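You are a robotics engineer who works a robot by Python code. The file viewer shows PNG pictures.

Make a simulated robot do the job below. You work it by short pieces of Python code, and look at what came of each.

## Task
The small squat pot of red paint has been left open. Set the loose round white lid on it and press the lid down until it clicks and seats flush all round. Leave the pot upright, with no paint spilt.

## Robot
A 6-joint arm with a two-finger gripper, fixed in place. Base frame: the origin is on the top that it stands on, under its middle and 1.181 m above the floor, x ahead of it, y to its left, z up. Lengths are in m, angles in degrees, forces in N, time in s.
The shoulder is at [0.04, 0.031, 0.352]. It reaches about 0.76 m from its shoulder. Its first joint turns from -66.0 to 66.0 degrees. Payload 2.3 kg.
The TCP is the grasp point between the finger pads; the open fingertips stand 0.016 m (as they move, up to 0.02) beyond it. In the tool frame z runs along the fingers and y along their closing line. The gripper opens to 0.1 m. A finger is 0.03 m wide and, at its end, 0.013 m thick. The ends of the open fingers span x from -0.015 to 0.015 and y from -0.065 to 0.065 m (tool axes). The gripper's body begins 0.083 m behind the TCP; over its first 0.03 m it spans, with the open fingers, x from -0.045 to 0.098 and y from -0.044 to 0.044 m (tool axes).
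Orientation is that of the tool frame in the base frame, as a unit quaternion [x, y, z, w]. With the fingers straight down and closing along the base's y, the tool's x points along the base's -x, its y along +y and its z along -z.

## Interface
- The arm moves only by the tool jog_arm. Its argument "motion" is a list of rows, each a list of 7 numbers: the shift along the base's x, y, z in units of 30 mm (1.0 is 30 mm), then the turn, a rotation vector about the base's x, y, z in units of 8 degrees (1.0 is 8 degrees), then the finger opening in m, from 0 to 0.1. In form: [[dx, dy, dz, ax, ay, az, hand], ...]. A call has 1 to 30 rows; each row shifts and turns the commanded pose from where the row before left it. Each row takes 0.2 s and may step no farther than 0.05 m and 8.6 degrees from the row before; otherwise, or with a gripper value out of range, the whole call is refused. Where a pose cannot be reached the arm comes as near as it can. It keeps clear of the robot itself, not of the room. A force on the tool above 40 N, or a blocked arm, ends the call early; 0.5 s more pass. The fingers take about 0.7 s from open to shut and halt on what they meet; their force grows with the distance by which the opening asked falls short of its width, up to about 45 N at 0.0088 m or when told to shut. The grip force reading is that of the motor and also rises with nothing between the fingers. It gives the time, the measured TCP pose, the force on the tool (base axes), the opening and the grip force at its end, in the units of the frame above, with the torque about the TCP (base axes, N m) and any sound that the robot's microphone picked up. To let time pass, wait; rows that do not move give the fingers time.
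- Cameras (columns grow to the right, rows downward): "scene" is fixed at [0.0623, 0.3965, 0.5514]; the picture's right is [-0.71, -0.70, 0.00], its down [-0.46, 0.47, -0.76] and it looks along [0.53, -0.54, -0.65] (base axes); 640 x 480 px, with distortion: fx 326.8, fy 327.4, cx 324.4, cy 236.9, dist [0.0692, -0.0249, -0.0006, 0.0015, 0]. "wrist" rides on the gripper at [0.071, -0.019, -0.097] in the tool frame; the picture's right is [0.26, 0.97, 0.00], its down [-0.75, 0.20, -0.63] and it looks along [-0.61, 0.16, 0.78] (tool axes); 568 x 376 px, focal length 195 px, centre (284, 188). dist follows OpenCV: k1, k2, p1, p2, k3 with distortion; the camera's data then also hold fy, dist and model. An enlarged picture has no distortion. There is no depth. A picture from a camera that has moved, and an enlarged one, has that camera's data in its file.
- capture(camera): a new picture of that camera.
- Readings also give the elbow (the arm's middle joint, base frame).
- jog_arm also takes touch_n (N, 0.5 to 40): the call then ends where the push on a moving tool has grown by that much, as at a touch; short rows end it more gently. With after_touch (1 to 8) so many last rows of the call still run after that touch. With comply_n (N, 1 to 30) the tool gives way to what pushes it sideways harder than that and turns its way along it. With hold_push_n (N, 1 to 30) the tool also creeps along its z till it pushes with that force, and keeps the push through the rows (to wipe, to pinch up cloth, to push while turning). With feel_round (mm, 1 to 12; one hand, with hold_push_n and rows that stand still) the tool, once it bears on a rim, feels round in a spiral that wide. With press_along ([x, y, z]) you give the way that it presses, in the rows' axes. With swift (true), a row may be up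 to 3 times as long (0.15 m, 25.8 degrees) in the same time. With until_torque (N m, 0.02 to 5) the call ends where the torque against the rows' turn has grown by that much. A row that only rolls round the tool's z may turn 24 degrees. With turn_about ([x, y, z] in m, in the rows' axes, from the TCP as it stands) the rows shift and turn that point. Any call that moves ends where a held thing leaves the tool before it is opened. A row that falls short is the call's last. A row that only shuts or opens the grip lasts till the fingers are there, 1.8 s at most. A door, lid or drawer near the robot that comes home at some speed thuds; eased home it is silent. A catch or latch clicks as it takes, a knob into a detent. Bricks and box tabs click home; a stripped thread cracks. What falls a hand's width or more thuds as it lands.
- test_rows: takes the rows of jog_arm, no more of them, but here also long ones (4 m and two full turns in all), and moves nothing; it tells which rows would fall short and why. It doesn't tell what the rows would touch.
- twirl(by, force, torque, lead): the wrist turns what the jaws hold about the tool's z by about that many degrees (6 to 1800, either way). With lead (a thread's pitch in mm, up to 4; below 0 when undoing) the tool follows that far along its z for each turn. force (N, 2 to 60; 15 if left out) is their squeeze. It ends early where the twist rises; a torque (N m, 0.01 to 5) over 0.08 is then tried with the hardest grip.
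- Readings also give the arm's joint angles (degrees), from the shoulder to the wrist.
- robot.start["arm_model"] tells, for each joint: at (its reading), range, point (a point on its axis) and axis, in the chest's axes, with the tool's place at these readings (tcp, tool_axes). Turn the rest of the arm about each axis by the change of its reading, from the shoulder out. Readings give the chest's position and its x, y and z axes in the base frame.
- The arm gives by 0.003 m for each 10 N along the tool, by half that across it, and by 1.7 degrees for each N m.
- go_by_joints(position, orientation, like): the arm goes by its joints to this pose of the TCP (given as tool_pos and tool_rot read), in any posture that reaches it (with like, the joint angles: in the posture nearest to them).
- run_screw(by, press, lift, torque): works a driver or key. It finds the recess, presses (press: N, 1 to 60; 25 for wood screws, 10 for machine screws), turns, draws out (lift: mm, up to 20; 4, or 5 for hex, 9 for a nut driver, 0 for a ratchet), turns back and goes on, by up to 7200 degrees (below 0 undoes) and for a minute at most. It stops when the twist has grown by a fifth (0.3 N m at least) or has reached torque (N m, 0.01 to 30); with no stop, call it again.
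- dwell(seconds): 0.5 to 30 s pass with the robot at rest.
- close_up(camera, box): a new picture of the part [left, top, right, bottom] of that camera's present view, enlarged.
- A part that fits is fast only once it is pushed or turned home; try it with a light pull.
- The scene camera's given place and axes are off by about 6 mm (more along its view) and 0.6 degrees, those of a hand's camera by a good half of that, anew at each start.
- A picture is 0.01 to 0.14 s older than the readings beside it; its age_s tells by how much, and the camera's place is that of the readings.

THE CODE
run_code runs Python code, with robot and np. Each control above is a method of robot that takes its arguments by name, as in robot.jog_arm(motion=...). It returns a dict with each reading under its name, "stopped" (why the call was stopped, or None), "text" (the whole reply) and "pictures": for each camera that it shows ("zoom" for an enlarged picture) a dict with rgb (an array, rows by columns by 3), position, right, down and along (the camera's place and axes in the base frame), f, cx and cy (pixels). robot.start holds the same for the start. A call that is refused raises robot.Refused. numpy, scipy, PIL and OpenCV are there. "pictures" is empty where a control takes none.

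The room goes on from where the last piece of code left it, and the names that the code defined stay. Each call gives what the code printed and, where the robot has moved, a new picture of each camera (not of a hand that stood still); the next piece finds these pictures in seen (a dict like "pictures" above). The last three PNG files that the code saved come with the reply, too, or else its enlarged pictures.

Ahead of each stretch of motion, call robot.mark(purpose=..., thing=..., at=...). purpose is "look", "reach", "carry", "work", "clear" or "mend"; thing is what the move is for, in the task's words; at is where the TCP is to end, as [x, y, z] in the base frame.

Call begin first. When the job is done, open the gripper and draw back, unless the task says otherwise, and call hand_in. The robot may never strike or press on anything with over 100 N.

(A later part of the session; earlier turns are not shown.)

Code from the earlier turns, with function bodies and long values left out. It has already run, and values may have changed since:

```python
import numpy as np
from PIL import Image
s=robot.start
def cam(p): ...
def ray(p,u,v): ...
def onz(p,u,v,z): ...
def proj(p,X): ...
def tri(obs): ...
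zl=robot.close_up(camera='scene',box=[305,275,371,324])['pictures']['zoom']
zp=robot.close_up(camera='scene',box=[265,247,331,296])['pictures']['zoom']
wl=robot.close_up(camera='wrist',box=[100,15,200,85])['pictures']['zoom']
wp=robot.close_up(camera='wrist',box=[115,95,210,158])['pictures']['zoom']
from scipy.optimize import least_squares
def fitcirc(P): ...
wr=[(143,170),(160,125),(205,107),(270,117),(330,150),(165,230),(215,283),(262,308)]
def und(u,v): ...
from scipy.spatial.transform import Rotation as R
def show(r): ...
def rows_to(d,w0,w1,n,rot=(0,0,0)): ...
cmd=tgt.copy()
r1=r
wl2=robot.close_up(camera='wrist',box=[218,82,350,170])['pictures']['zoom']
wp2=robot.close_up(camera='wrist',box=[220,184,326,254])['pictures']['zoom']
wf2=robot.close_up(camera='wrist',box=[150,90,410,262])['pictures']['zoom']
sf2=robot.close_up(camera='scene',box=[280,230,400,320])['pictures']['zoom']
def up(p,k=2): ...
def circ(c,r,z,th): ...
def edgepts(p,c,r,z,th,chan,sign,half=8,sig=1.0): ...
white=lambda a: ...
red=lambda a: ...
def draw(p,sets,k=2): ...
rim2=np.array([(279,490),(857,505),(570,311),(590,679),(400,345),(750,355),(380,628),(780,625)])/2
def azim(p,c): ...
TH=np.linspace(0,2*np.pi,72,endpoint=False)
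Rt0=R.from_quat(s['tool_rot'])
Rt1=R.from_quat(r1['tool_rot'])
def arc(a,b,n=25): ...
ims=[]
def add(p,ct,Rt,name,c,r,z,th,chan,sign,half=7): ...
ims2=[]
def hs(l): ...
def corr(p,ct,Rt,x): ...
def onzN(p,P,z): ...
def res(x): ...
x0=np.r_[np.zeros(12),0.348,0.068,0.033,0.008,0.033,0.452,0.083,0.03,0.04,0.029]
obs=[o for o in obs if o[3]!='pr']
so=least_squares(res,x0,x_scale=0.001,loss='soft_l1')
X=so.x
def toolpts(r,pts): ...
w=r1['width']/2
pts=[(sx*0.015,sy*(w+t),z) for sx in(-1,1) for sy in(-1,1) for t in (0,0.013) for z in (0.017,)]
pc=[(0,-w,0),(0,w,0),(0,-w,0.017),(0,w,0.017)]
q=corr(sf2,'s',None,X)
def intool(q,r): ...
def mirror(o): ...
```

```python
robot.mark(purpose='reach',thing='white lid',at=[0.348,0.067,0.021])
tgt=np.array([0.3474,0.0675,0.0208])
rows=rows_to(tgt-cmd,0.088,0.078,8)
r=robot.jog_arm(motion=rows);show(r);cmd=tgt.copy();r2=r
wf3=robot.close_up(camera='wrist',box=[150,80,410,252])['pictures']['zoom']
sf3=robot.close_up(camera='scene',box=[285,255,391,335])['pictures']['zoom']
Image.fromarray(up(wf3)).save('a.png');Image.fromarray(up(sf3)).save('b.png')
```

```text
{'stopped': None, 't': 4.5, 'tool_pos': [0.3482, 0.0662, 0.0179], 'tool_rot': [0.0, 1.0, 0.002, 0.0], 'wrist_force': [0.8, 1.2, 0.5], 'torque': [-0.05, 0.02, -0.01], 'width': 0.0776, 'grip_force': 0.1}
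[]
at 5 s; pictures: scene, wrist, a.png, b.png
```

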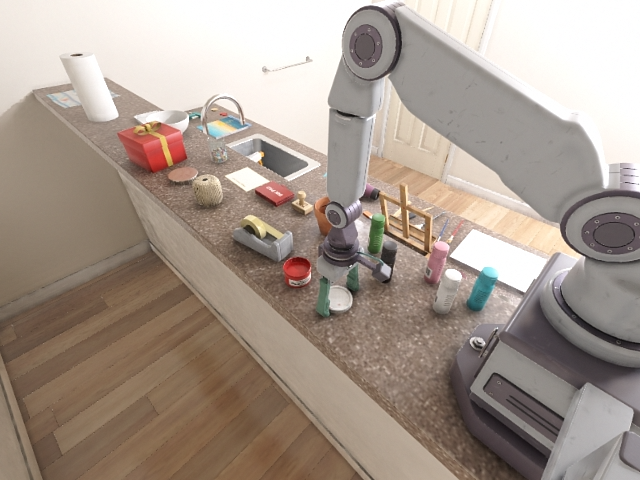

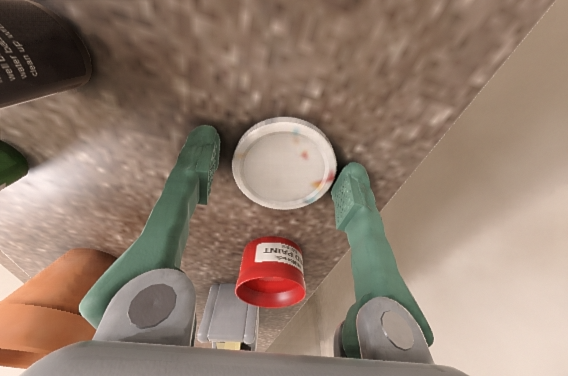

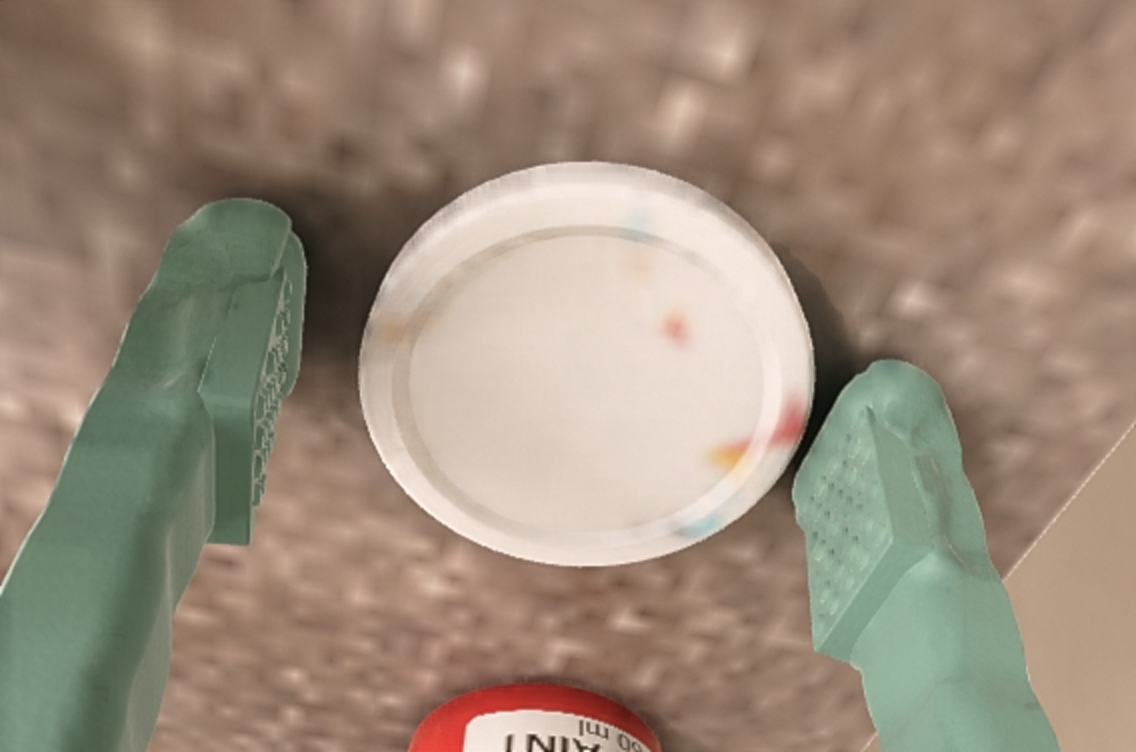

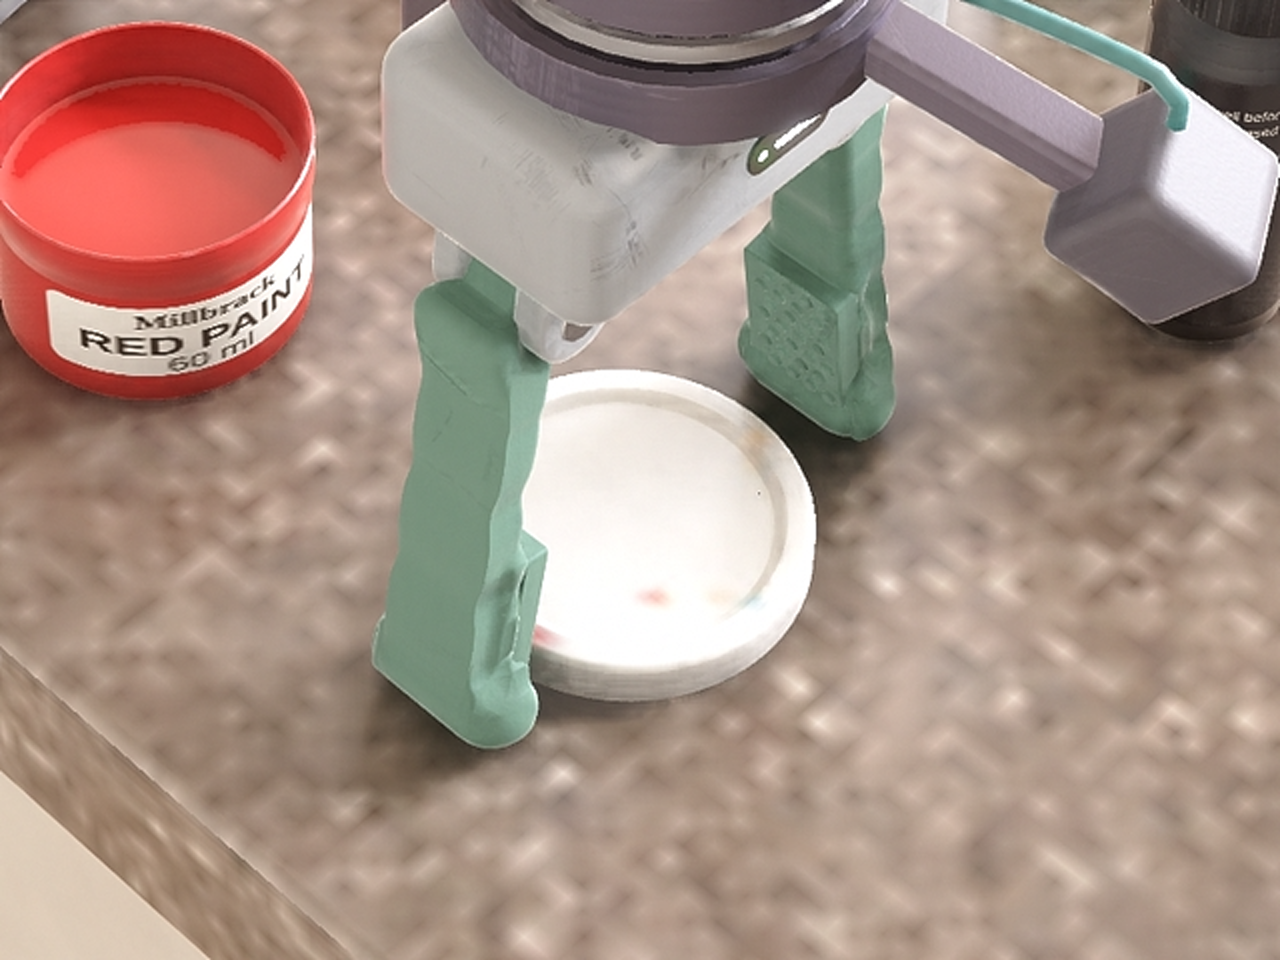

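```python
print(r2['text']);print(cam(wf3))
c=robot.capture(camera='wrist');print(c.keys(),c['text'])
wl3=robot.close_up(camera='wrist',box=[205,110,365,216])['pictures']['zoom']
wp3=robot.close_up(camera='wrist',box=[208,230,334,314])['pictures']['zoom']
q=corr(wl3,'w',R.from_quat(r2['tool_rot']),X)
Image.fromarray(draw(wl3,[(proj(q,circ(X[12:14],X[14],X[15],TH)),(0,0,255)),(proj(q,circ(X[12:14],X[16],0,TH)),(0,200,0))])).save('a.png')
q=corr(wp3,'w',R.from_quat(r2['tool_rot']),X)
Image.fromarray(draw(wp3,[(proj(q,circ(X[17:19],X[19],X[20],TH)),(0,0,255)),(proj(q,circ(X[17:19],X[21],0.001,TH)),(0,200,0))])).save('b.png')
```

```text
t: 4.5
tool_pos: [0.3482, 0.0662, 0.0179]
tool_rot: [0.0, 1.0, 0.002, 0.0]
wrist_force: [0.8, 1.2, 0.5]
torque: [-0.05, 0.02, -0.01]
width: 0.0776
grip_force: 0.1
joint angles: [-10.9, 60.8, 0.0, 117.8, 6.4, 1.4, 4.4]
elbow: [0.3165, 0.0622, 0.4739]
joints allow a turn about the tool's z of: [200.0, -210.0]
chest position: [-0.0007, -0.0002, 0.3519]
chest axes: [[1.0, 0.0, 0.0], [0.0, 1.0, 0.0], [0.0, 0.0, 1.0]]
{'position': array([0.2768, 0.048 , 0.117 ]), 'right': array([-0.2577,  0.9663,  0.0014]), 'down': array([0.7496, 0.199 , 0.6313]), 'along': array([ 0.6097,  0.1638, -0.7755]), 'f': 426.8, 'cx': 292.7, 'cy': 236.1, 'age_s': 0.119}
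dict_keys(['stopped', 'text', 'taken', 'pictures']) taken
at 5 s; pictures: a.png, b.png
```

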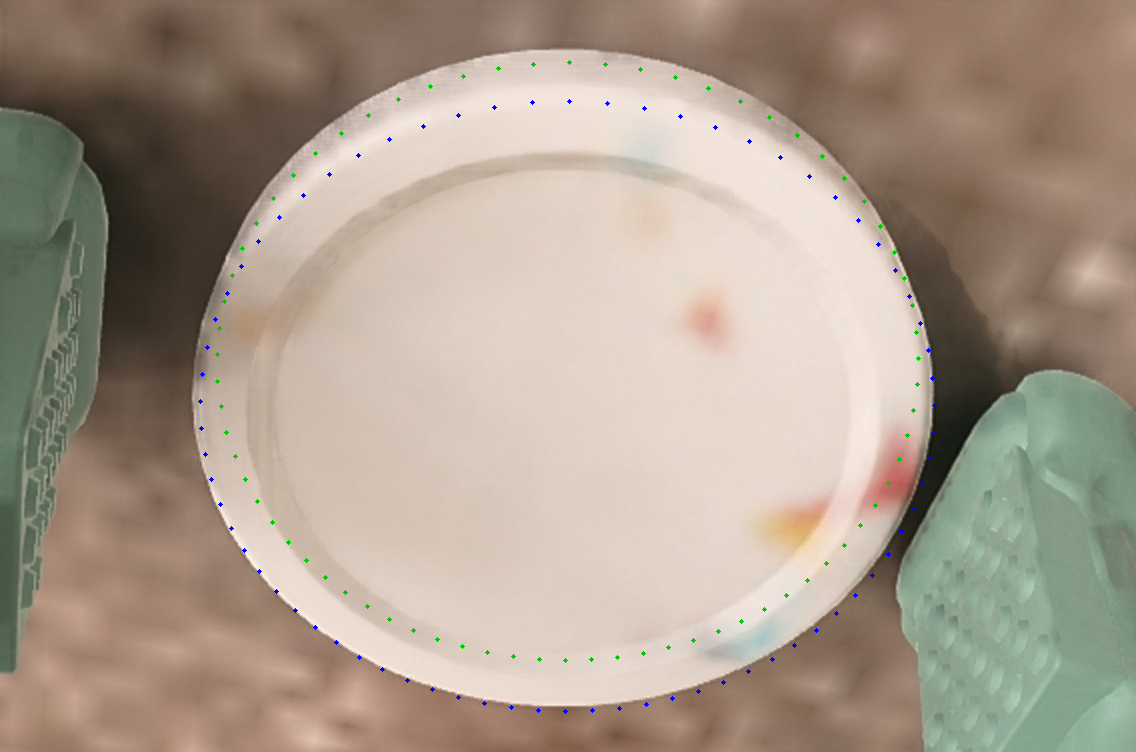

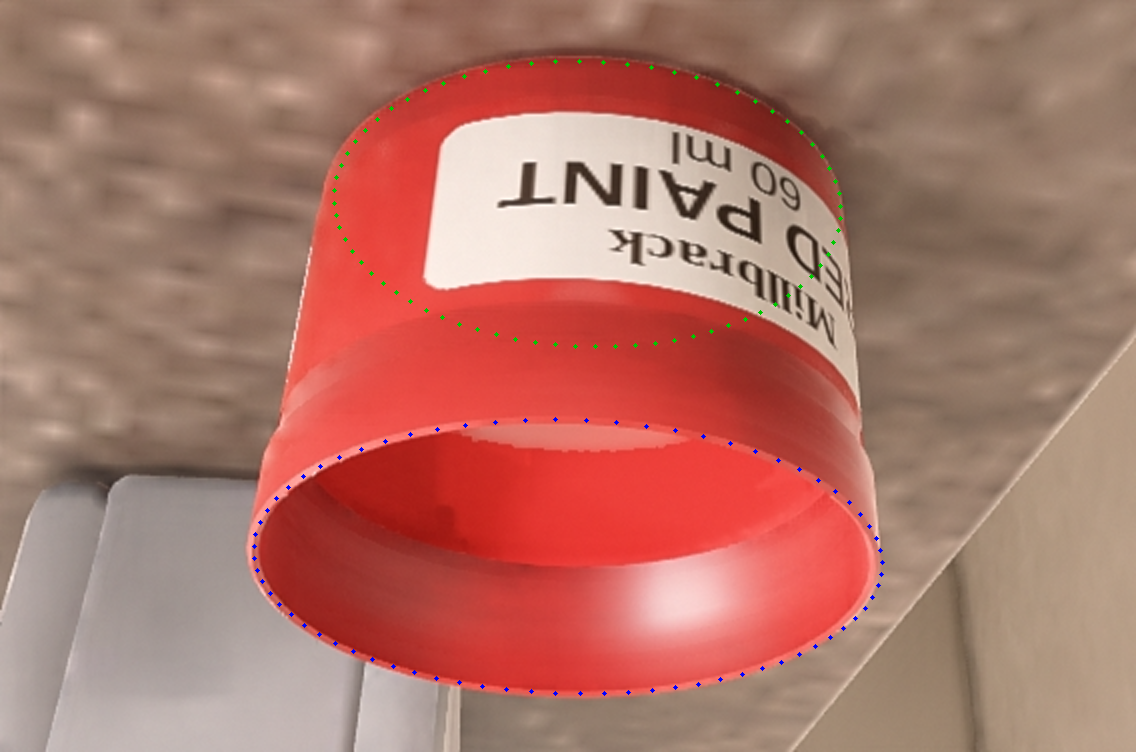

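```python
am=s['arm_model']
def fk(r):
    q=np.array(r['joint angles'])-np.array(am['at'])
    p=np.array(am['tcp']);A=np.array(am['tool_axes'])
    for i in reversed(range(7)):
        ax=np.array(am['axis'][i]);
        if np.linalg.norm(ax)<.5: continue
        Rr=R.from_rotvec(ax/np.linalg.norm(ax)*np.radians(q[i]));o=np.array(am['point'][i])
        p=o+Rr.apply(p-o);A=Rr.apply(A)
    return p+np.array(r['chest position']),A[2]
for rr_ in (s,r1,r2): print(fk(rr_),rr_['tool_pos'],rr_['joint angles'])
Rt2=R.from_quat(r2['tool_rot'])
rim3=np.array([(246,548),(881,563),(565,416),(575,697),(400,438),(750,444),(400,674),(750,666)])/2
obs.append((wp3,'w',Rt2,'pr',np.repeat(rim3,4,0)))
c,rr,_=fitcirc([onz(wl3,u/2,v/2,0.008) for u,v in [(192,400),(933,400),(563,706),(300,610),(830,610)]])
a=azim(wl3,c)
A=add(wl3,'w',Rt2,'lt',c,rr,0.008,a+arc(105,255),white,-1);B=add(wl3,'w',Rt2,'lb',c,rr,0.0,a+arc(-60,60),white,-1)
so=least_squares(res,x0,x_scale=0.001,loss='soft_l1');X=so.x
print(X[:6],X[6:12],X[12:17],X[17:],so.cost)
o=corr(wf3,'w',Rt2,X);so_=corr(sf3,'s',None,X)
for n,a,c in (('distal near',(285,268),(851,392)),('prox near',(254,405),(840,309)),('prox far',(249,544),(745,249))):
    print(n,tri([(o,a[0]/2,a[1]/2),(so_,c[0]/2,c[1]/2)]))
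```

```text
(array([0.3427, 0.2653, 0.2504]), array([ 0.0015,  0.0011, -1.    ])) [0.3432, 0.265, 0.2503] [-37.7, 31.2, 0.0, 96.8, 0.0, 51.9, 37.7]
(array([0.3478, 0.0681, 0.0851]), array([ 0.0026,  0.0059, -1.    ])) [0.3477, 0.0674, 0.0852] [-10.9, 47.6, 0.0, 122.5, 1.8, 9.7, 9.0]
(array([0.3468, 0.0674, 0.0188]), array([-0.0003,  0.0027, -1.    ])) [0.3482, 0.0662, 0.0179] [-10.9, 60.8, 0.0, 117.8, 6.4, 1.4, 4.4]
[-0.0012  0.0001 -0.0002 -0.0037  0.0064  0.0041] [-0.0005 -0.0001  0.0041  0.0083  0.0075 -0.01  ] [0.346  0.0668 0.0334 0.0079 0.0332] [0.4487 0.0835 0.0298 0.039  0.0285] 26.249575615217108
distal near (array([0.3311, 0.0245, 0.0173]), [np.float64(0.0006154828055236672), np.float64(0.0006154828055237049)])
prox near (array([0.3329, 0.0283, 0.0415]), [np.float64(4.205982590662542e-05), np.float64(4.205982590655151e-05)])
prox far (array([0.3548, 0.028 , 0.0395]), [np.float64(0.00014738543164134575), np.float64(0.000147385431641316)])
at 5 s; pictures: none, as the robot has not moved
```

```python
robot.mark(purpose='reach',thing='white lid',at=[0.347,0.067,0.02])
rows=[[-0.0005/0.03,0,0.0005/0.03,0,0,0,0.070],[0,0,0,0,0,0,0.062],[0,0,0,0,0,0,0.054],[0,0,0,0,0,0,0.054],[0,0,0,0,0,0,0.054]]
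r=robot.jog_arm(motion=rows);show(r);cmd+=np.array([-0.0005,0,0.0005]);r3=r;print(fk(r))
wf4=robot.close_up(camera='wrist',box=[180,95,380,227])['pictures']['zoom']
sf4=robot.close_up(camera='scene',box=[285,255,391,335])['pictures']['zoom']
Image.fromarray(up(wf4)).save('a.png');Image.fromarray(up(sf4)).save('b.png')
```

```text
{'stopped': None, 't': 6.5, 'tool_pos': [0.3466, 0.0684, 0.0201], 'tool_rot': [-0.001, 1.0, 0.002, 0.0], 'wrist_force': [0.2, -0.1, -0.8], 'torque': [-0.01, 0.01, 0.0], 'width': 0.0683, 'grip_force': 42.1}
['mean force: [0.0, 0.18, 0.5]']
(array([0.3459, 0.0678, 0.0197]), array([-0.0003,  0.0027, -1.    ]))
at 7 s; pictures: scene, wrist, a.png, b.png
```

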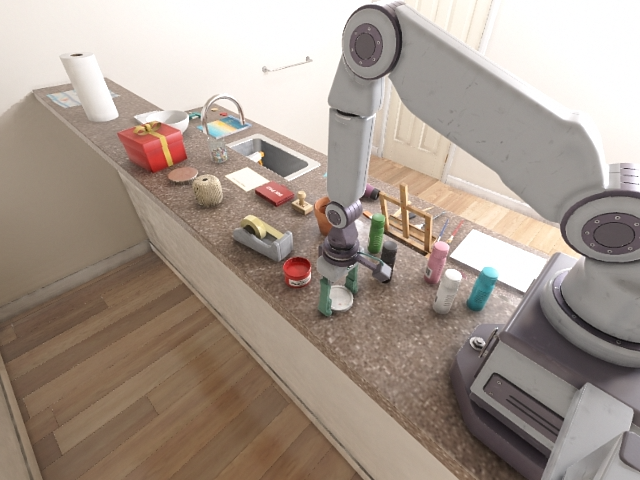

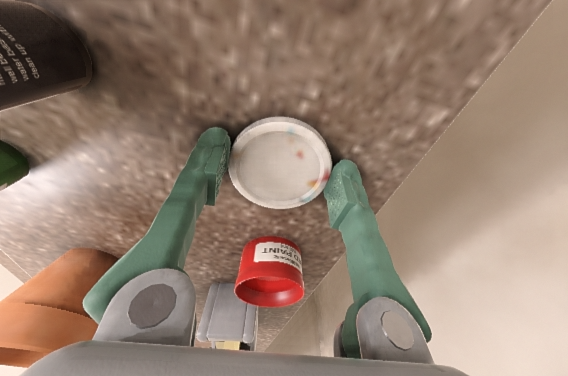

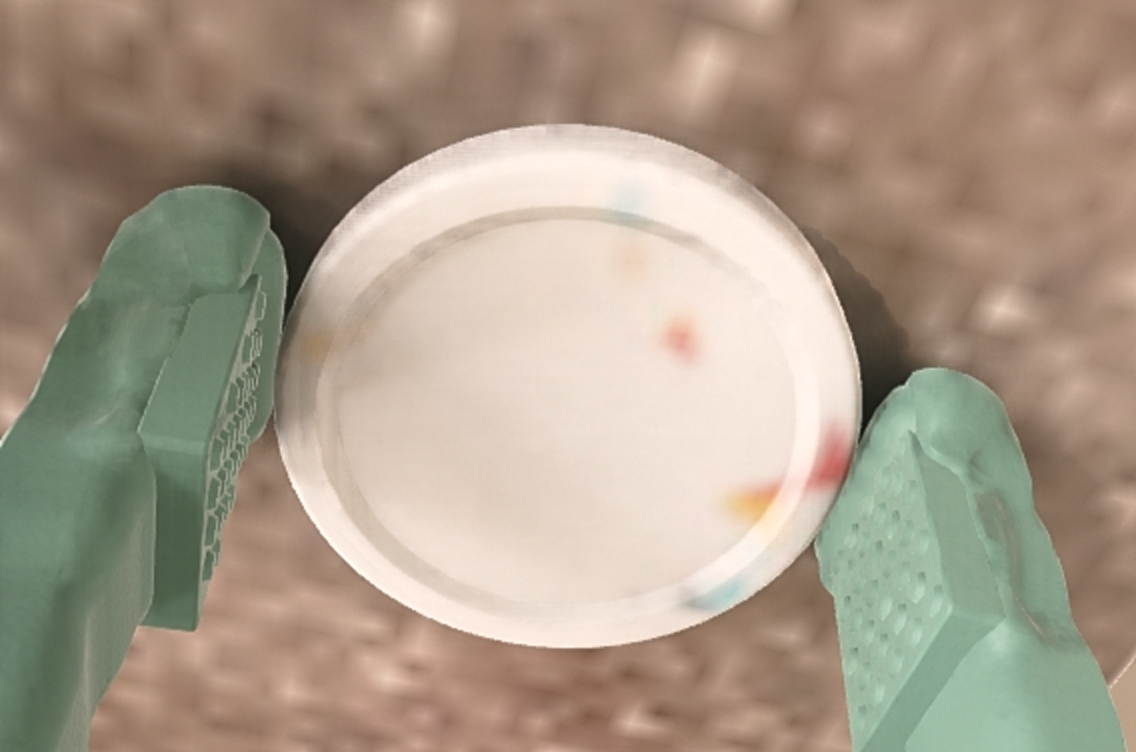

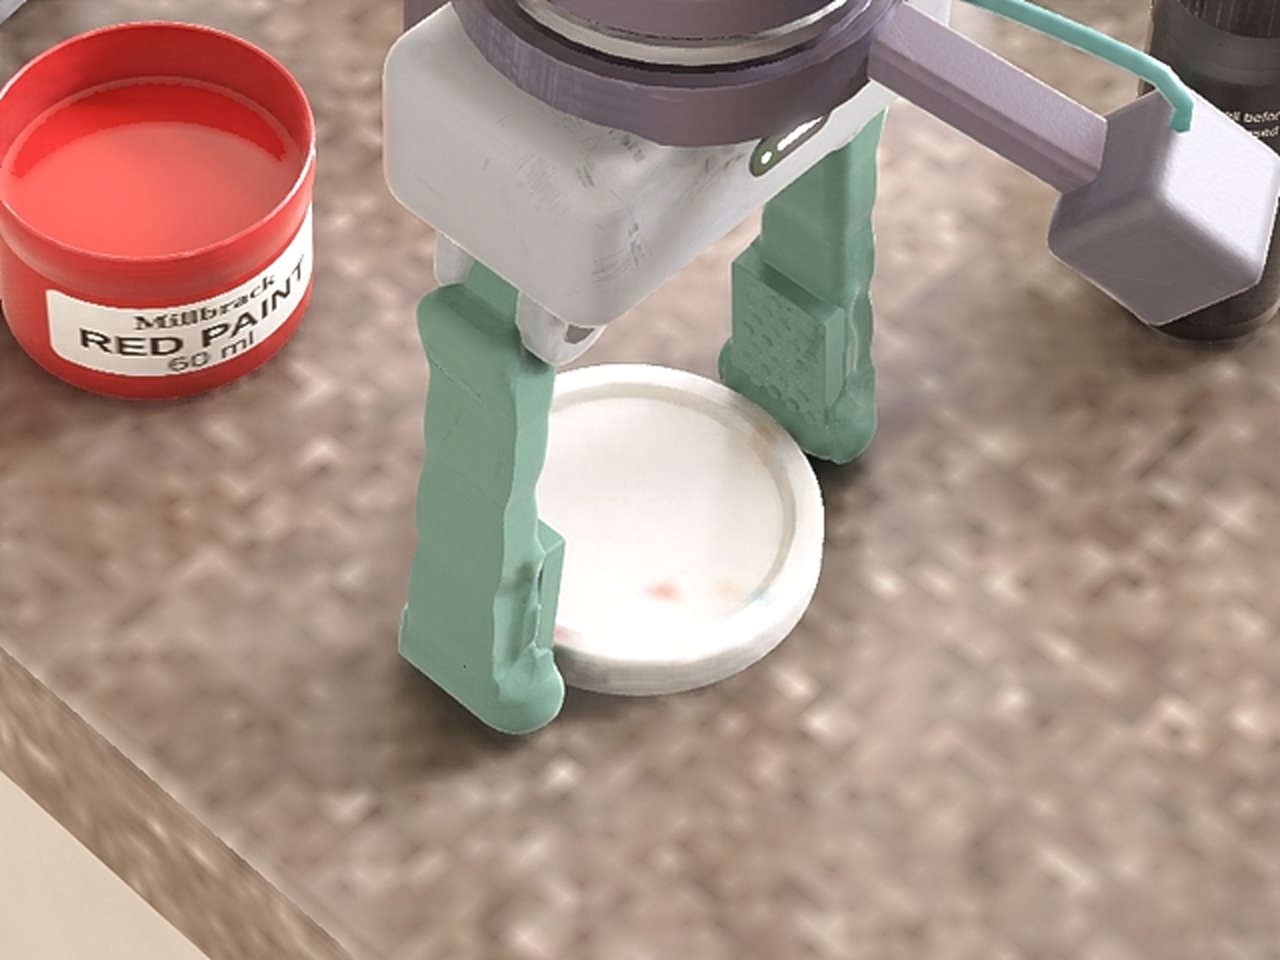

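```python
Rt3=R.from_quat(r3['tool_rot'])
def lidfit(p,Rt,seed):
    c,rr,_=fitcirc([onz(p,u/2,v/2,0.008) for u,v in seed]);a=azim(p,c)
    A=edgepts(p,c,rr,0.008,a+arc(120,240),white,-1);B=edgepts(p,c,rr,0.0,a+arc(-55,55),white,-1)
    q=corr(p,'w',Rt,X)
    return fitcirc(np.vstack([onzN(q,A,0.0079),onzN(q,B,0.0003)])),A,B
L4,A4,B4=lidfit(wf4,Rt3,[(274,390),(861,390),(573,648),(370,575),(780,575)])
print(L4, lidfit(wl3,Rt2,[(192,400),(933,400),(563,706),(300,610),(830,610)])[0], wf4['position'],wl3['position'])
d=np.array([0.1030,0.0180,0.052])
n=12;t=np.linspace(0,1,n+1)
sm=lambda u:(lambda v:v*v*(3-2*v))(np.clip(u,0,1))
h=sm((t-0.2)/0.8);zz_=0.062*sm(t/0.55)-0.010*sm((t-0.6)/0.4)
P=np.c_[d[0]*h,d[1]*h,zz_];print(P)
rows=[list(x/0.03)+[0,0,0,0.054] for x in np.diff(P,axis=0)]
print(robot.test_rows(motion=rows)['text'])
robot.mark(purpose='carry',thing='white lid',at=list((cmd+d).round(4)))
r=robot.jog_arm(motion=rows);show(r);cmd+=d;r4=r;print(fk(r),cmd)
wf5=robot.close_up(camera='wrist',box=[180,95,380,227])['pictures']['zoom']
sf5=robot.close_up(camera='scene',box=[252,228,342,296])['pictures']['zoom']
Image.fromarray(up(wf5)).save('a.png');Image.fromarray(up(sf5)).save('b.png')
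```

```text
(array([0.3457, 0.0647]), np.float64(0.033260931555249194), np.float64(5.946555458337845e-05)) (array([0.3461, 0.0666]), np.float64(0.03337919191562511), np.float64(4.7362622649295274e-05)) [0.2759 0.0486 0.1176] [0.2768 0.048  0.117 ]
[[0.     0.     0.    ]
 [0.     0.     0.0038]
 [0.     0.     0.0136]
 [0.0012 0.0002 0.0268]
 [0.0076 0.0013 0.0407]
 [0.0186 0.0032 0.0528]
 [0.0326 0.0057 0.0606]
 [0.0483 0.0084 0.062 ]
 [0.0643 0.0112 0.0613]
 [0.0791 0.0138 0.0588]
 [0.0915 0.016  0.0558]
 [0.0999 0.0175 0.0531]
 [0.103  0.018  0.052 ]]
every row is in reach
{'stopped': None, 't': 9.2, 'tool_pos': [0.4505, 0.0871, 0.0724], 'tool_rot': [0.0, 1.0, 0.002, -0.001], 'wrist_force': [-0.5, 0.8, -0.4], 'torque': [-0.02, -0.03, 0.0], 'width': 0.0683, 'grip_force': 42.7}
[]
(array([0.4486, 0.0861, 0.072 ]), array([-0.0004,  0.0025, -1.    ])) [0.4499 0.0855 0.0733]
at 9 s; pictures: scene, wrist, a.png, b.png
```

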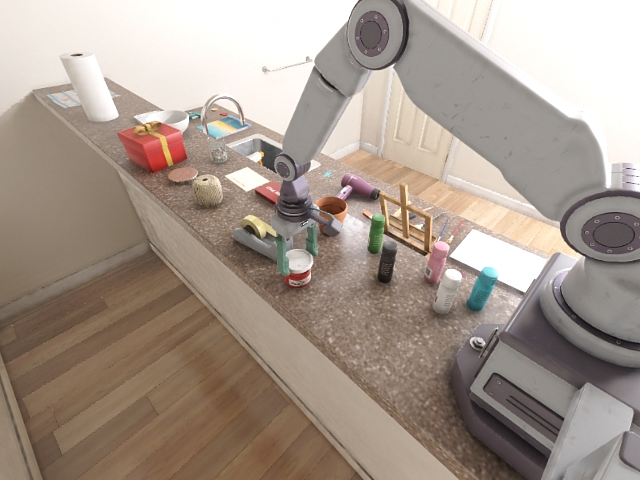

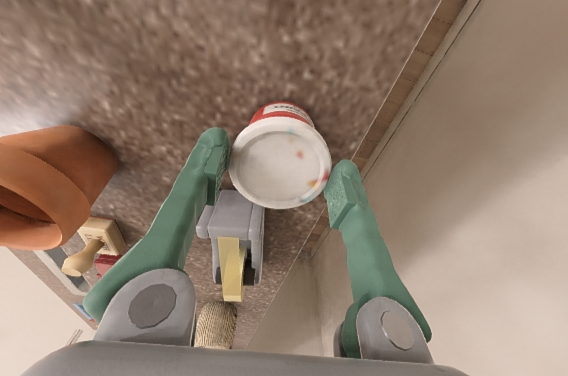

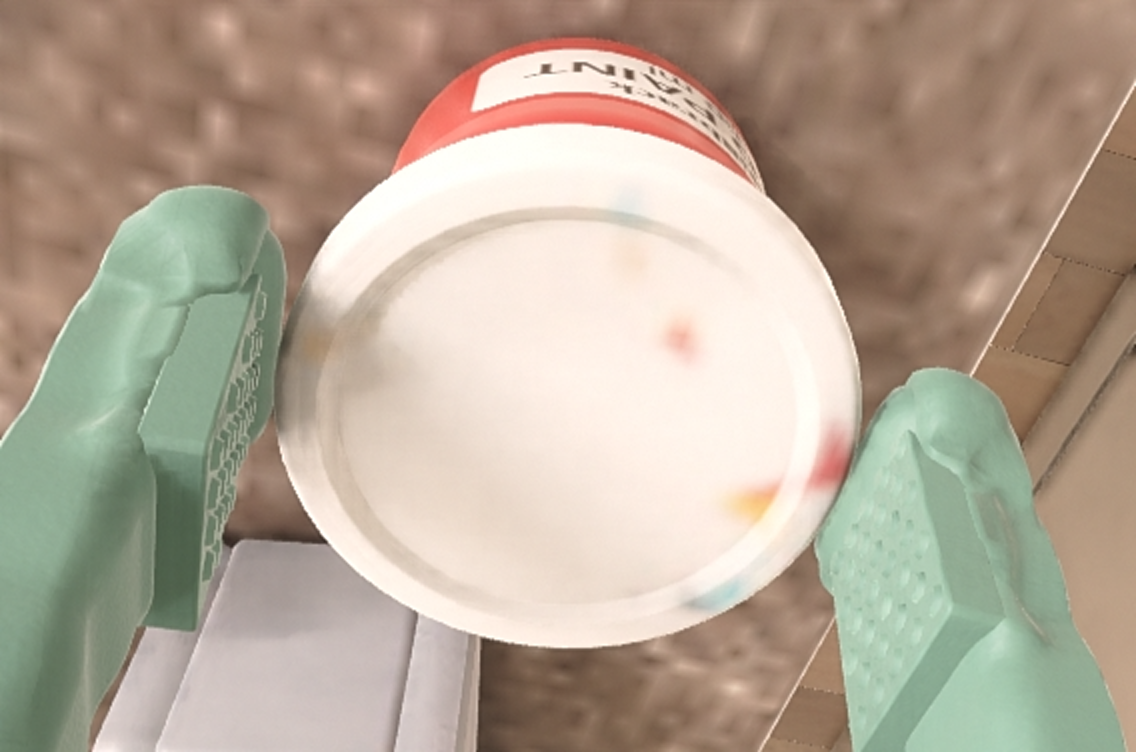

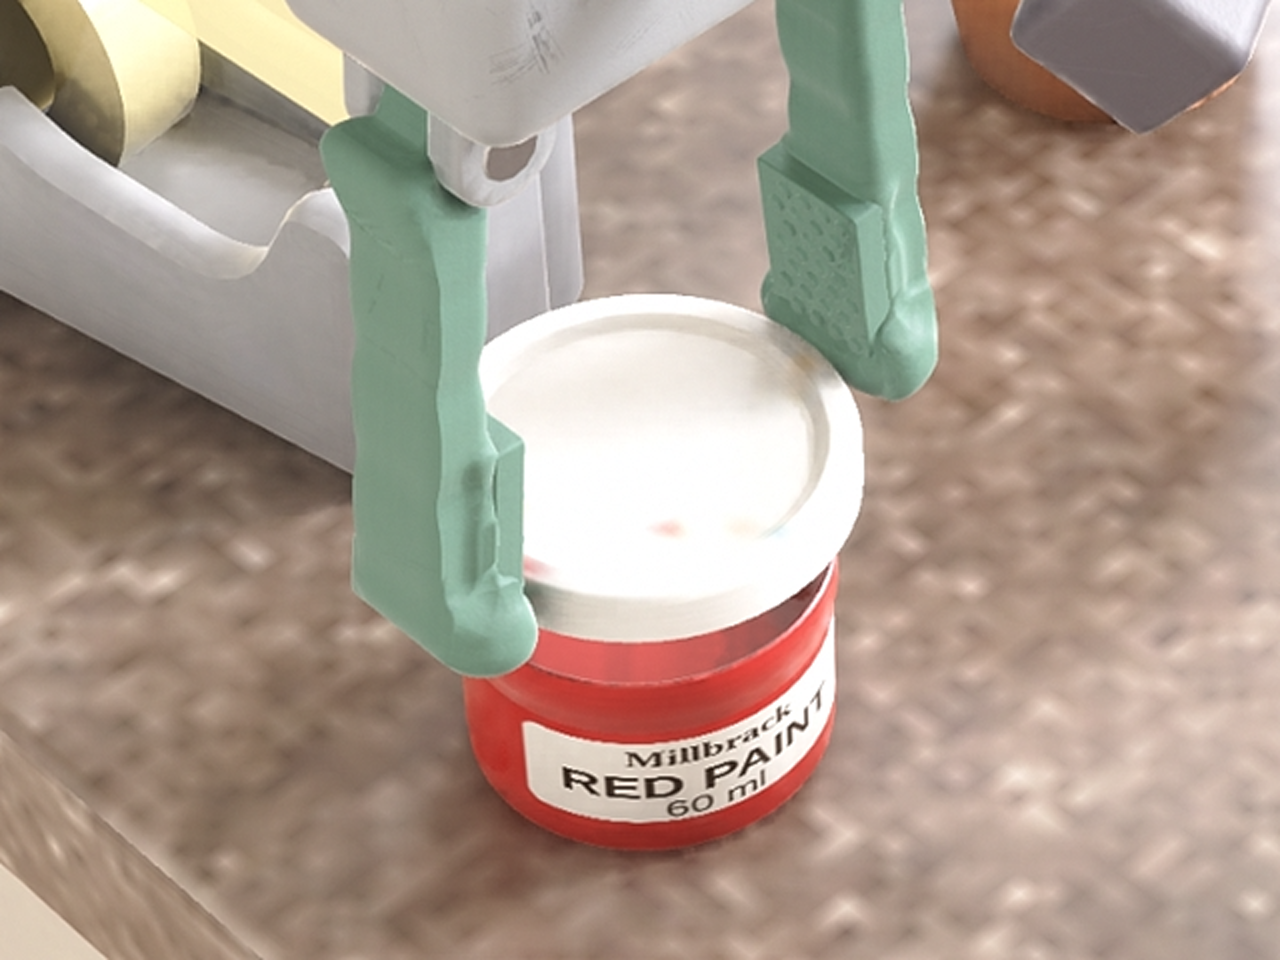

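```python
Rt4=R.from_quat(r4['tool_rot'])
def edgec(p,ct,Rt,c,r,z,th,chan,sign,half=7):
    q=corr(p,ct,Rt,X);return edgepts(q,c,r,z,azim(p,c)+th,chan,sign,half)
ob2=[]
lc=(0.4487,0.0829)
A=edgec(sf5,'s',None,lc,0.0334,0.060,np.r_[arc(100,120,6),arc(160,225,16)],white,-1,6)
B=edgec(sf5,'s',None,lc,0.0333,0.052,arc(-30,75),white,-1,6)
ob2+=[(sf5,'s',None,'ht',A),(sf5,'s',None,'hb',B)]
i1=draw(sf5,[(A,(0,0,255)),(B,(0,200,0))])
A=edgec(wf5,'w',Rt4,lc,0.0334,0.060,arc(120,240),white,-1,7)
B=edgec(wf5,'w',Rt4,lc,0.0333,0.052,arc(-55,55),white,-1,7)
C=edgec(wf5,'w',Rt4,X[17:19],X[21],0.001,arc(-65,50),red,-1,7)
ob2+=[(wf5,'w',Rt4,'ht',A),(wf5,'w',Rt4,'hb',B),(wf5,'w',Rt4,'pb',C)]
i2=draw(wf5,[(A,(0,0,255)),(B,(0,200,0)),(C,(0,255,255))])
C=edgec(wp3,'w',Rt2,X[17:19],X[21],0.001,arc(-55,55),red,-1,7)
ob2+=[(wp3,'w',Rt2,'pb',C)]
Image.fromarray(i1).save('a.png');Image.fromarray(i2).save('b.png')
views=[Rt0,Rt1,Rt2,Rt4]
def res2(x,split=False):
    lx,ly,lr,lz,lrb,px,py,pr,pz,prb,hx,hy,hz=x[12:25]
    C=dict(lt=(lx,ly,lr,lz),lb=(lx,ly,lrb,0.0003),pr=(px,py,pr,pz),pb=(px,py,prb,0.001),ht=(px+hx,py+hy,lr,lz+hz),hb=(px+hx,py+hy,lrb,0.0003+hz))
    V=x[25:].reshape(-1,6)
    out=[x[0:3]/0.004,x[3:6]/0.007,x[6:9]/0.0025,x[9:12]/0.004,(V[:,:3]/0.0006).ravel(),(V[:,3:]/0.002).ravel(),[(hz-0.052)/0.0004]]
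    for p,ct,Rt,n,P in obs+ob2:
        xx=x.copy()
        if ct=='w': xx[6:12]+=V[[v is Rt for v in views].index(True)]
        q=corr(p,ct,Rt,xx);c=C[n];Y=onzN(q,P,c[3])
        e=np.hypot(Y[:,0]-c[0],Y[:,1]-c[1])-c[2]
        out.append(e/(0.0008 if ct=='s' or p['position'][2]>0.3 or n=='pb' else 0.0005))
    return np.concatenate(out)
so=least_squares(res2,np.r_[X,0,0,0.052,np.zeros(24)],x_scale=0.001,loss='soft_l1');X2=so.x
print(X2[:6],X2[6:12],X2[12:17],X2[17:22],'offset',X2[22:25],so.cost)
print(np.sqrt(np.diag(np.linalg.inv(so.jac.T@so.jac)))[12:25])
```

```text
[-0.0001  0.0013 -0.0006 -0.0005  0.0038 -0.0026] [-0.     -0.0006  0.0045 -0.0015  0.0028 -0.0039] [0.3461 0.0682 0.033  0.008  0.0332] [0.4487 0.084  0.0299 0.039  0.0284] offset [ 0.0002 -0.0016  0.0509] 87.36257888746047
[0.0023 0.0024 0.0002 0.0004 0.0002 0.0024 0.0025 0.0001 0.0003 0.0003
 0.0005 0.0004 0.0006]
at 9 s; pictures: a.png, b.png
```

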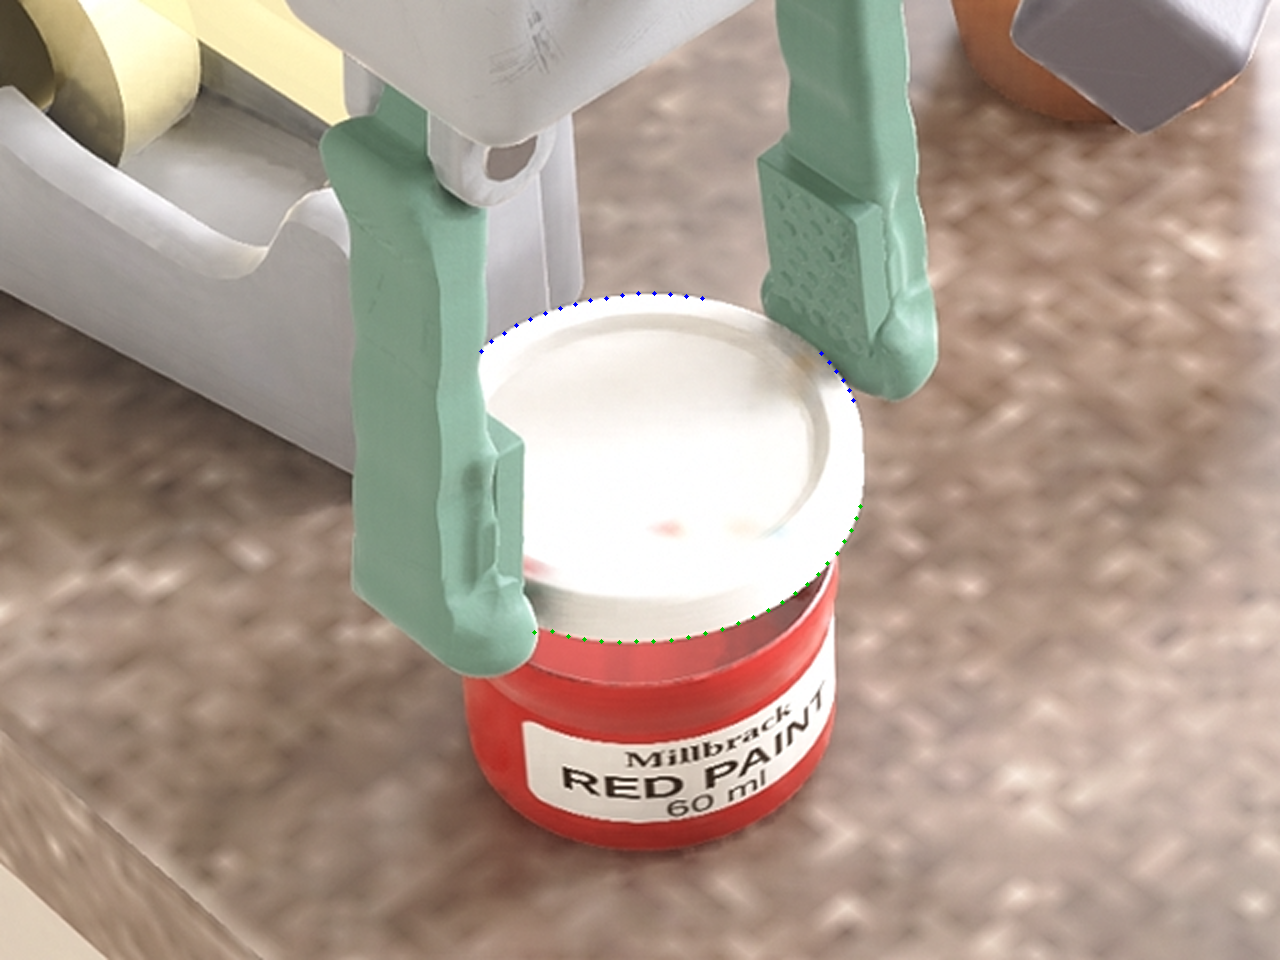

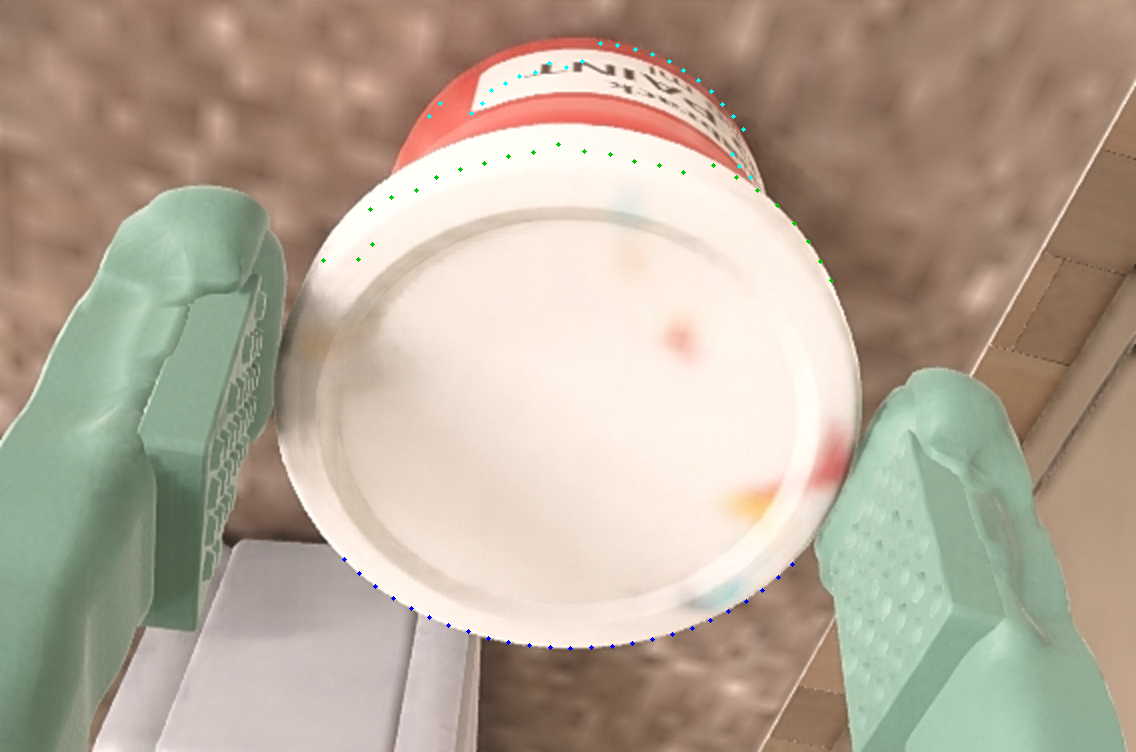

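```python
print(cam(wf5))
seed=[(575,38),(500,52),(440,93),(412,130),(650,54),(705,94),(735,130)]
c,rr,e=fitcirc([onz(wf5,u/2,v/2,0.001) for u,v in seed]);print(c,rr,e)
C=edgepts(wf5,c,rr,0.001,azim(wf5,c)+arc(-45,60),red,-1,3)
ob2[2:5]=[(wf5,'w',Rt4,'ht',A4),(wf5,'w',Rt4,'hb',B4),(wf5,'w',Rt4,'pb',C)]
Image.fromarray(draw(wf5,[(A4,(0,0,255)),(B4,(0,200,0)),(C,(0,255,255))])).save('a.png')
Image.fromarray(draw(wp3,[(ob2[-1][4],(0,255,255))])).save('b.png')
Image.fromarray(draw(wl3,[(obs[-1][4],(0,255,255)),(obs[-2][4],(0,0,255))])).save('c.png')
so=least_squares(res2,np.r_[X,0,0,0.052,np.zeros(24)],x_scale=0.001,loss='soft_l1');X2=so.x
print(X2[:6],X2[6:12],X2[12:17],X2[17:22],'offset',X2[22:25],so.cost);print(X2[25:].reshape(-1,6))
print(np.sqrt(np.diag(np.linalg.inv(so.jac.T@so.jac)))[12:25])
```

```text
{'position': array([0.3765, 0.0653, 0.1703]), 'right': array([-0.2577,  0.9662,  0.002 ]), 'down': array([0.751 , 0.1991, 0.6296]), 'along': array([ 0.6079,  0.1638, -0.7769]), 'f': 554.9, 'cx': 295.4, 'cy': 264.7, 'age_s': 0.123}
[0.4496 0.0824] 0.02923965595724369 9.188261324491675e-05
[-0.0001  0.0007 -0.0015 -0.0011  0.0037 -0.0041] [-0.     -0.0003  0.0053  0.0001  0.003   0.    ] [0.3452 0.0673 0.0329 0.0083 0.0331] [0.4481 0.0826 0.0298 0.0388 0.0286] offset [-0.0009 -0.0005  0.052 ] 29.476077098015438
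[[-0.0001 -0.0007 -0.0003  0.0034 -0.0008  0.0008]
 [ 0.0011 -0.0003  0.      0.0006  0.0007  0.0004]
 [ 0.0001  0.0002  0.     -0.004   0.0028 -0.0009]
 [-0.001   0.0008  0.0005 -0.0005 -0.001  -0.0003]]
[0.0023 0.0024 0.0002 0.0004 0.0002 0.0025 0.0024 0.0001 0.0003 0.0003
 0.0003 0.0003 0.0003]
at 9 s; pictures: a.png, b.png, c.png
```

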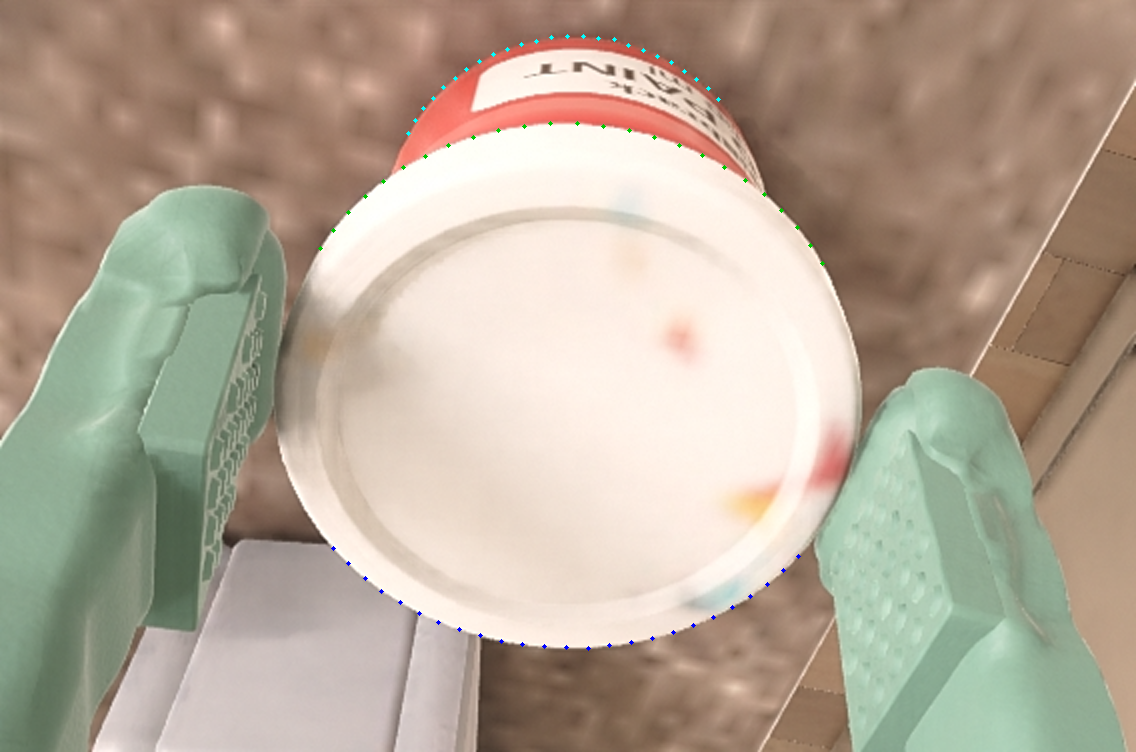

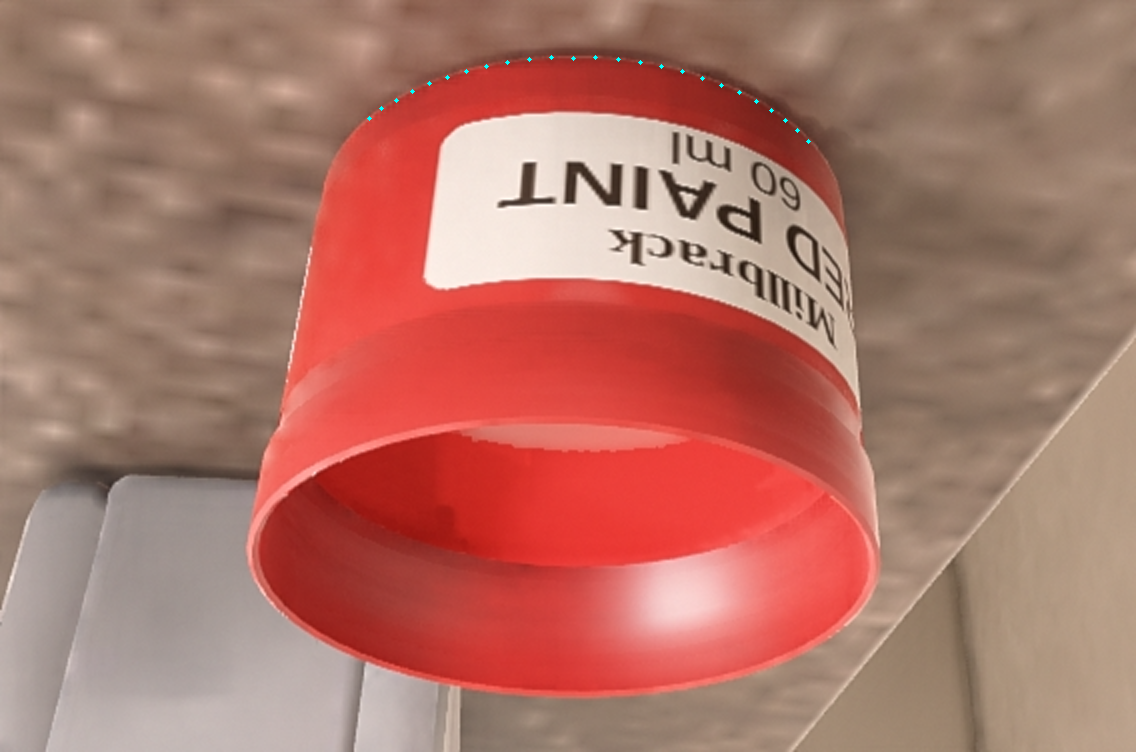

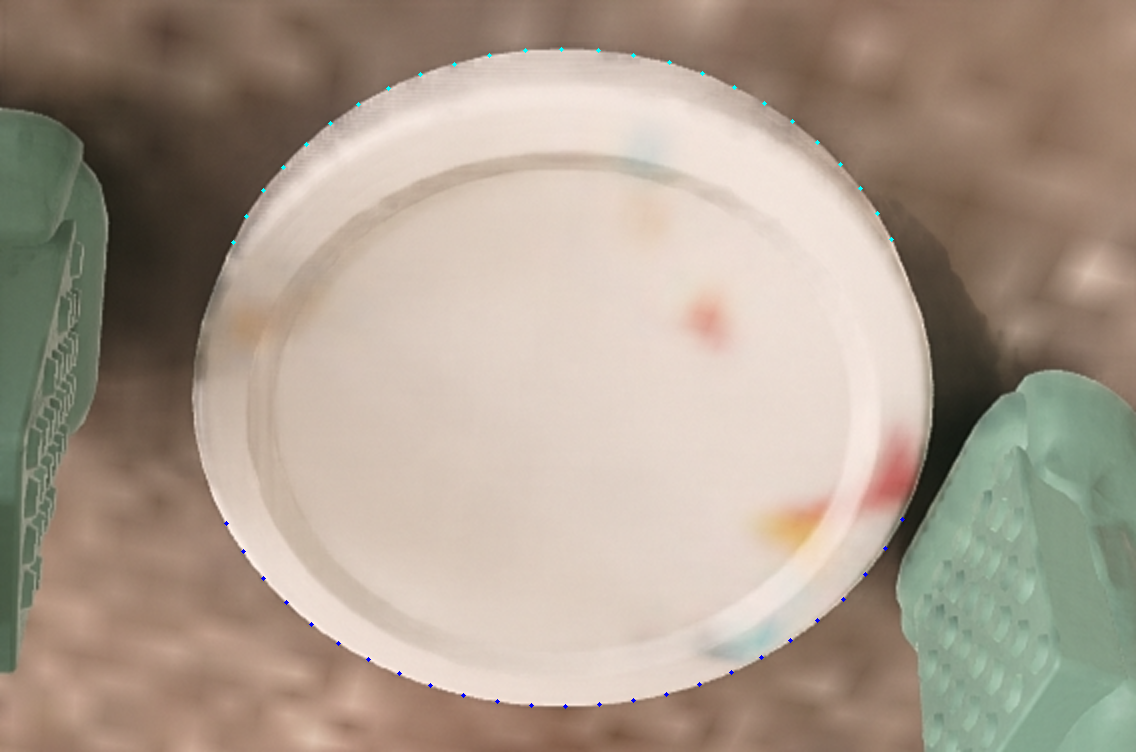

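```python
robot.mark(purpose='carry',thing='white lid',at=[0.4505,0.0865,0.055])
rows=[[0.0004/0.03,0.00025/0.03,-0.004/0.03,0,0,0,0.054]]*2+[[0,0,-0.002/0.03,0,0,0,0.054]]*2+[[0,0,-0.001/0.03,0,0,0,0.054]]*10
r=robot.jog_arm(motion=rows,touch_n=4);show(r);r5=r;print(fk(r))
wf6=robot.close_up(camera='wrist',box=[180,95,380,227])['pictures']['zoom']
sf6=robot.close_up(camera='scene',box=[252,228,342,296])['pictures']['zoom']
Image.fromarray(up(wf6)).save('a.png');Image.fromarray(up(sf6)).save('b.png')
```

```text
{'stopped': "stopped in row 12: the force on the tool changed by as much as was asked; the commanded pose now lies on the row's line, as far along as the tool got", 't': 12.1, 'tool_pos': [0.4497, 0.0853, 0.0541], 'tool_rot': [-0.001, 1.0, 0.002, 0.0], 'wrist_force': [0.6, 0.9, 0.8], 'torque': [0.01, -0.06, -0.02], 'width': 0.0683, 'grip_force': 41.9}
["stopped in row 12: the force on the tool changed by as much as was asked; the commanded pose now lies on the row's line, as far along as the tool got"]
(array([0.4496, 0.0865, 0.0545]), array([ 0.0012,  0.0035, -1.    ]))
at 12 s; pictures: scene, wrist, a.png, b.png
```

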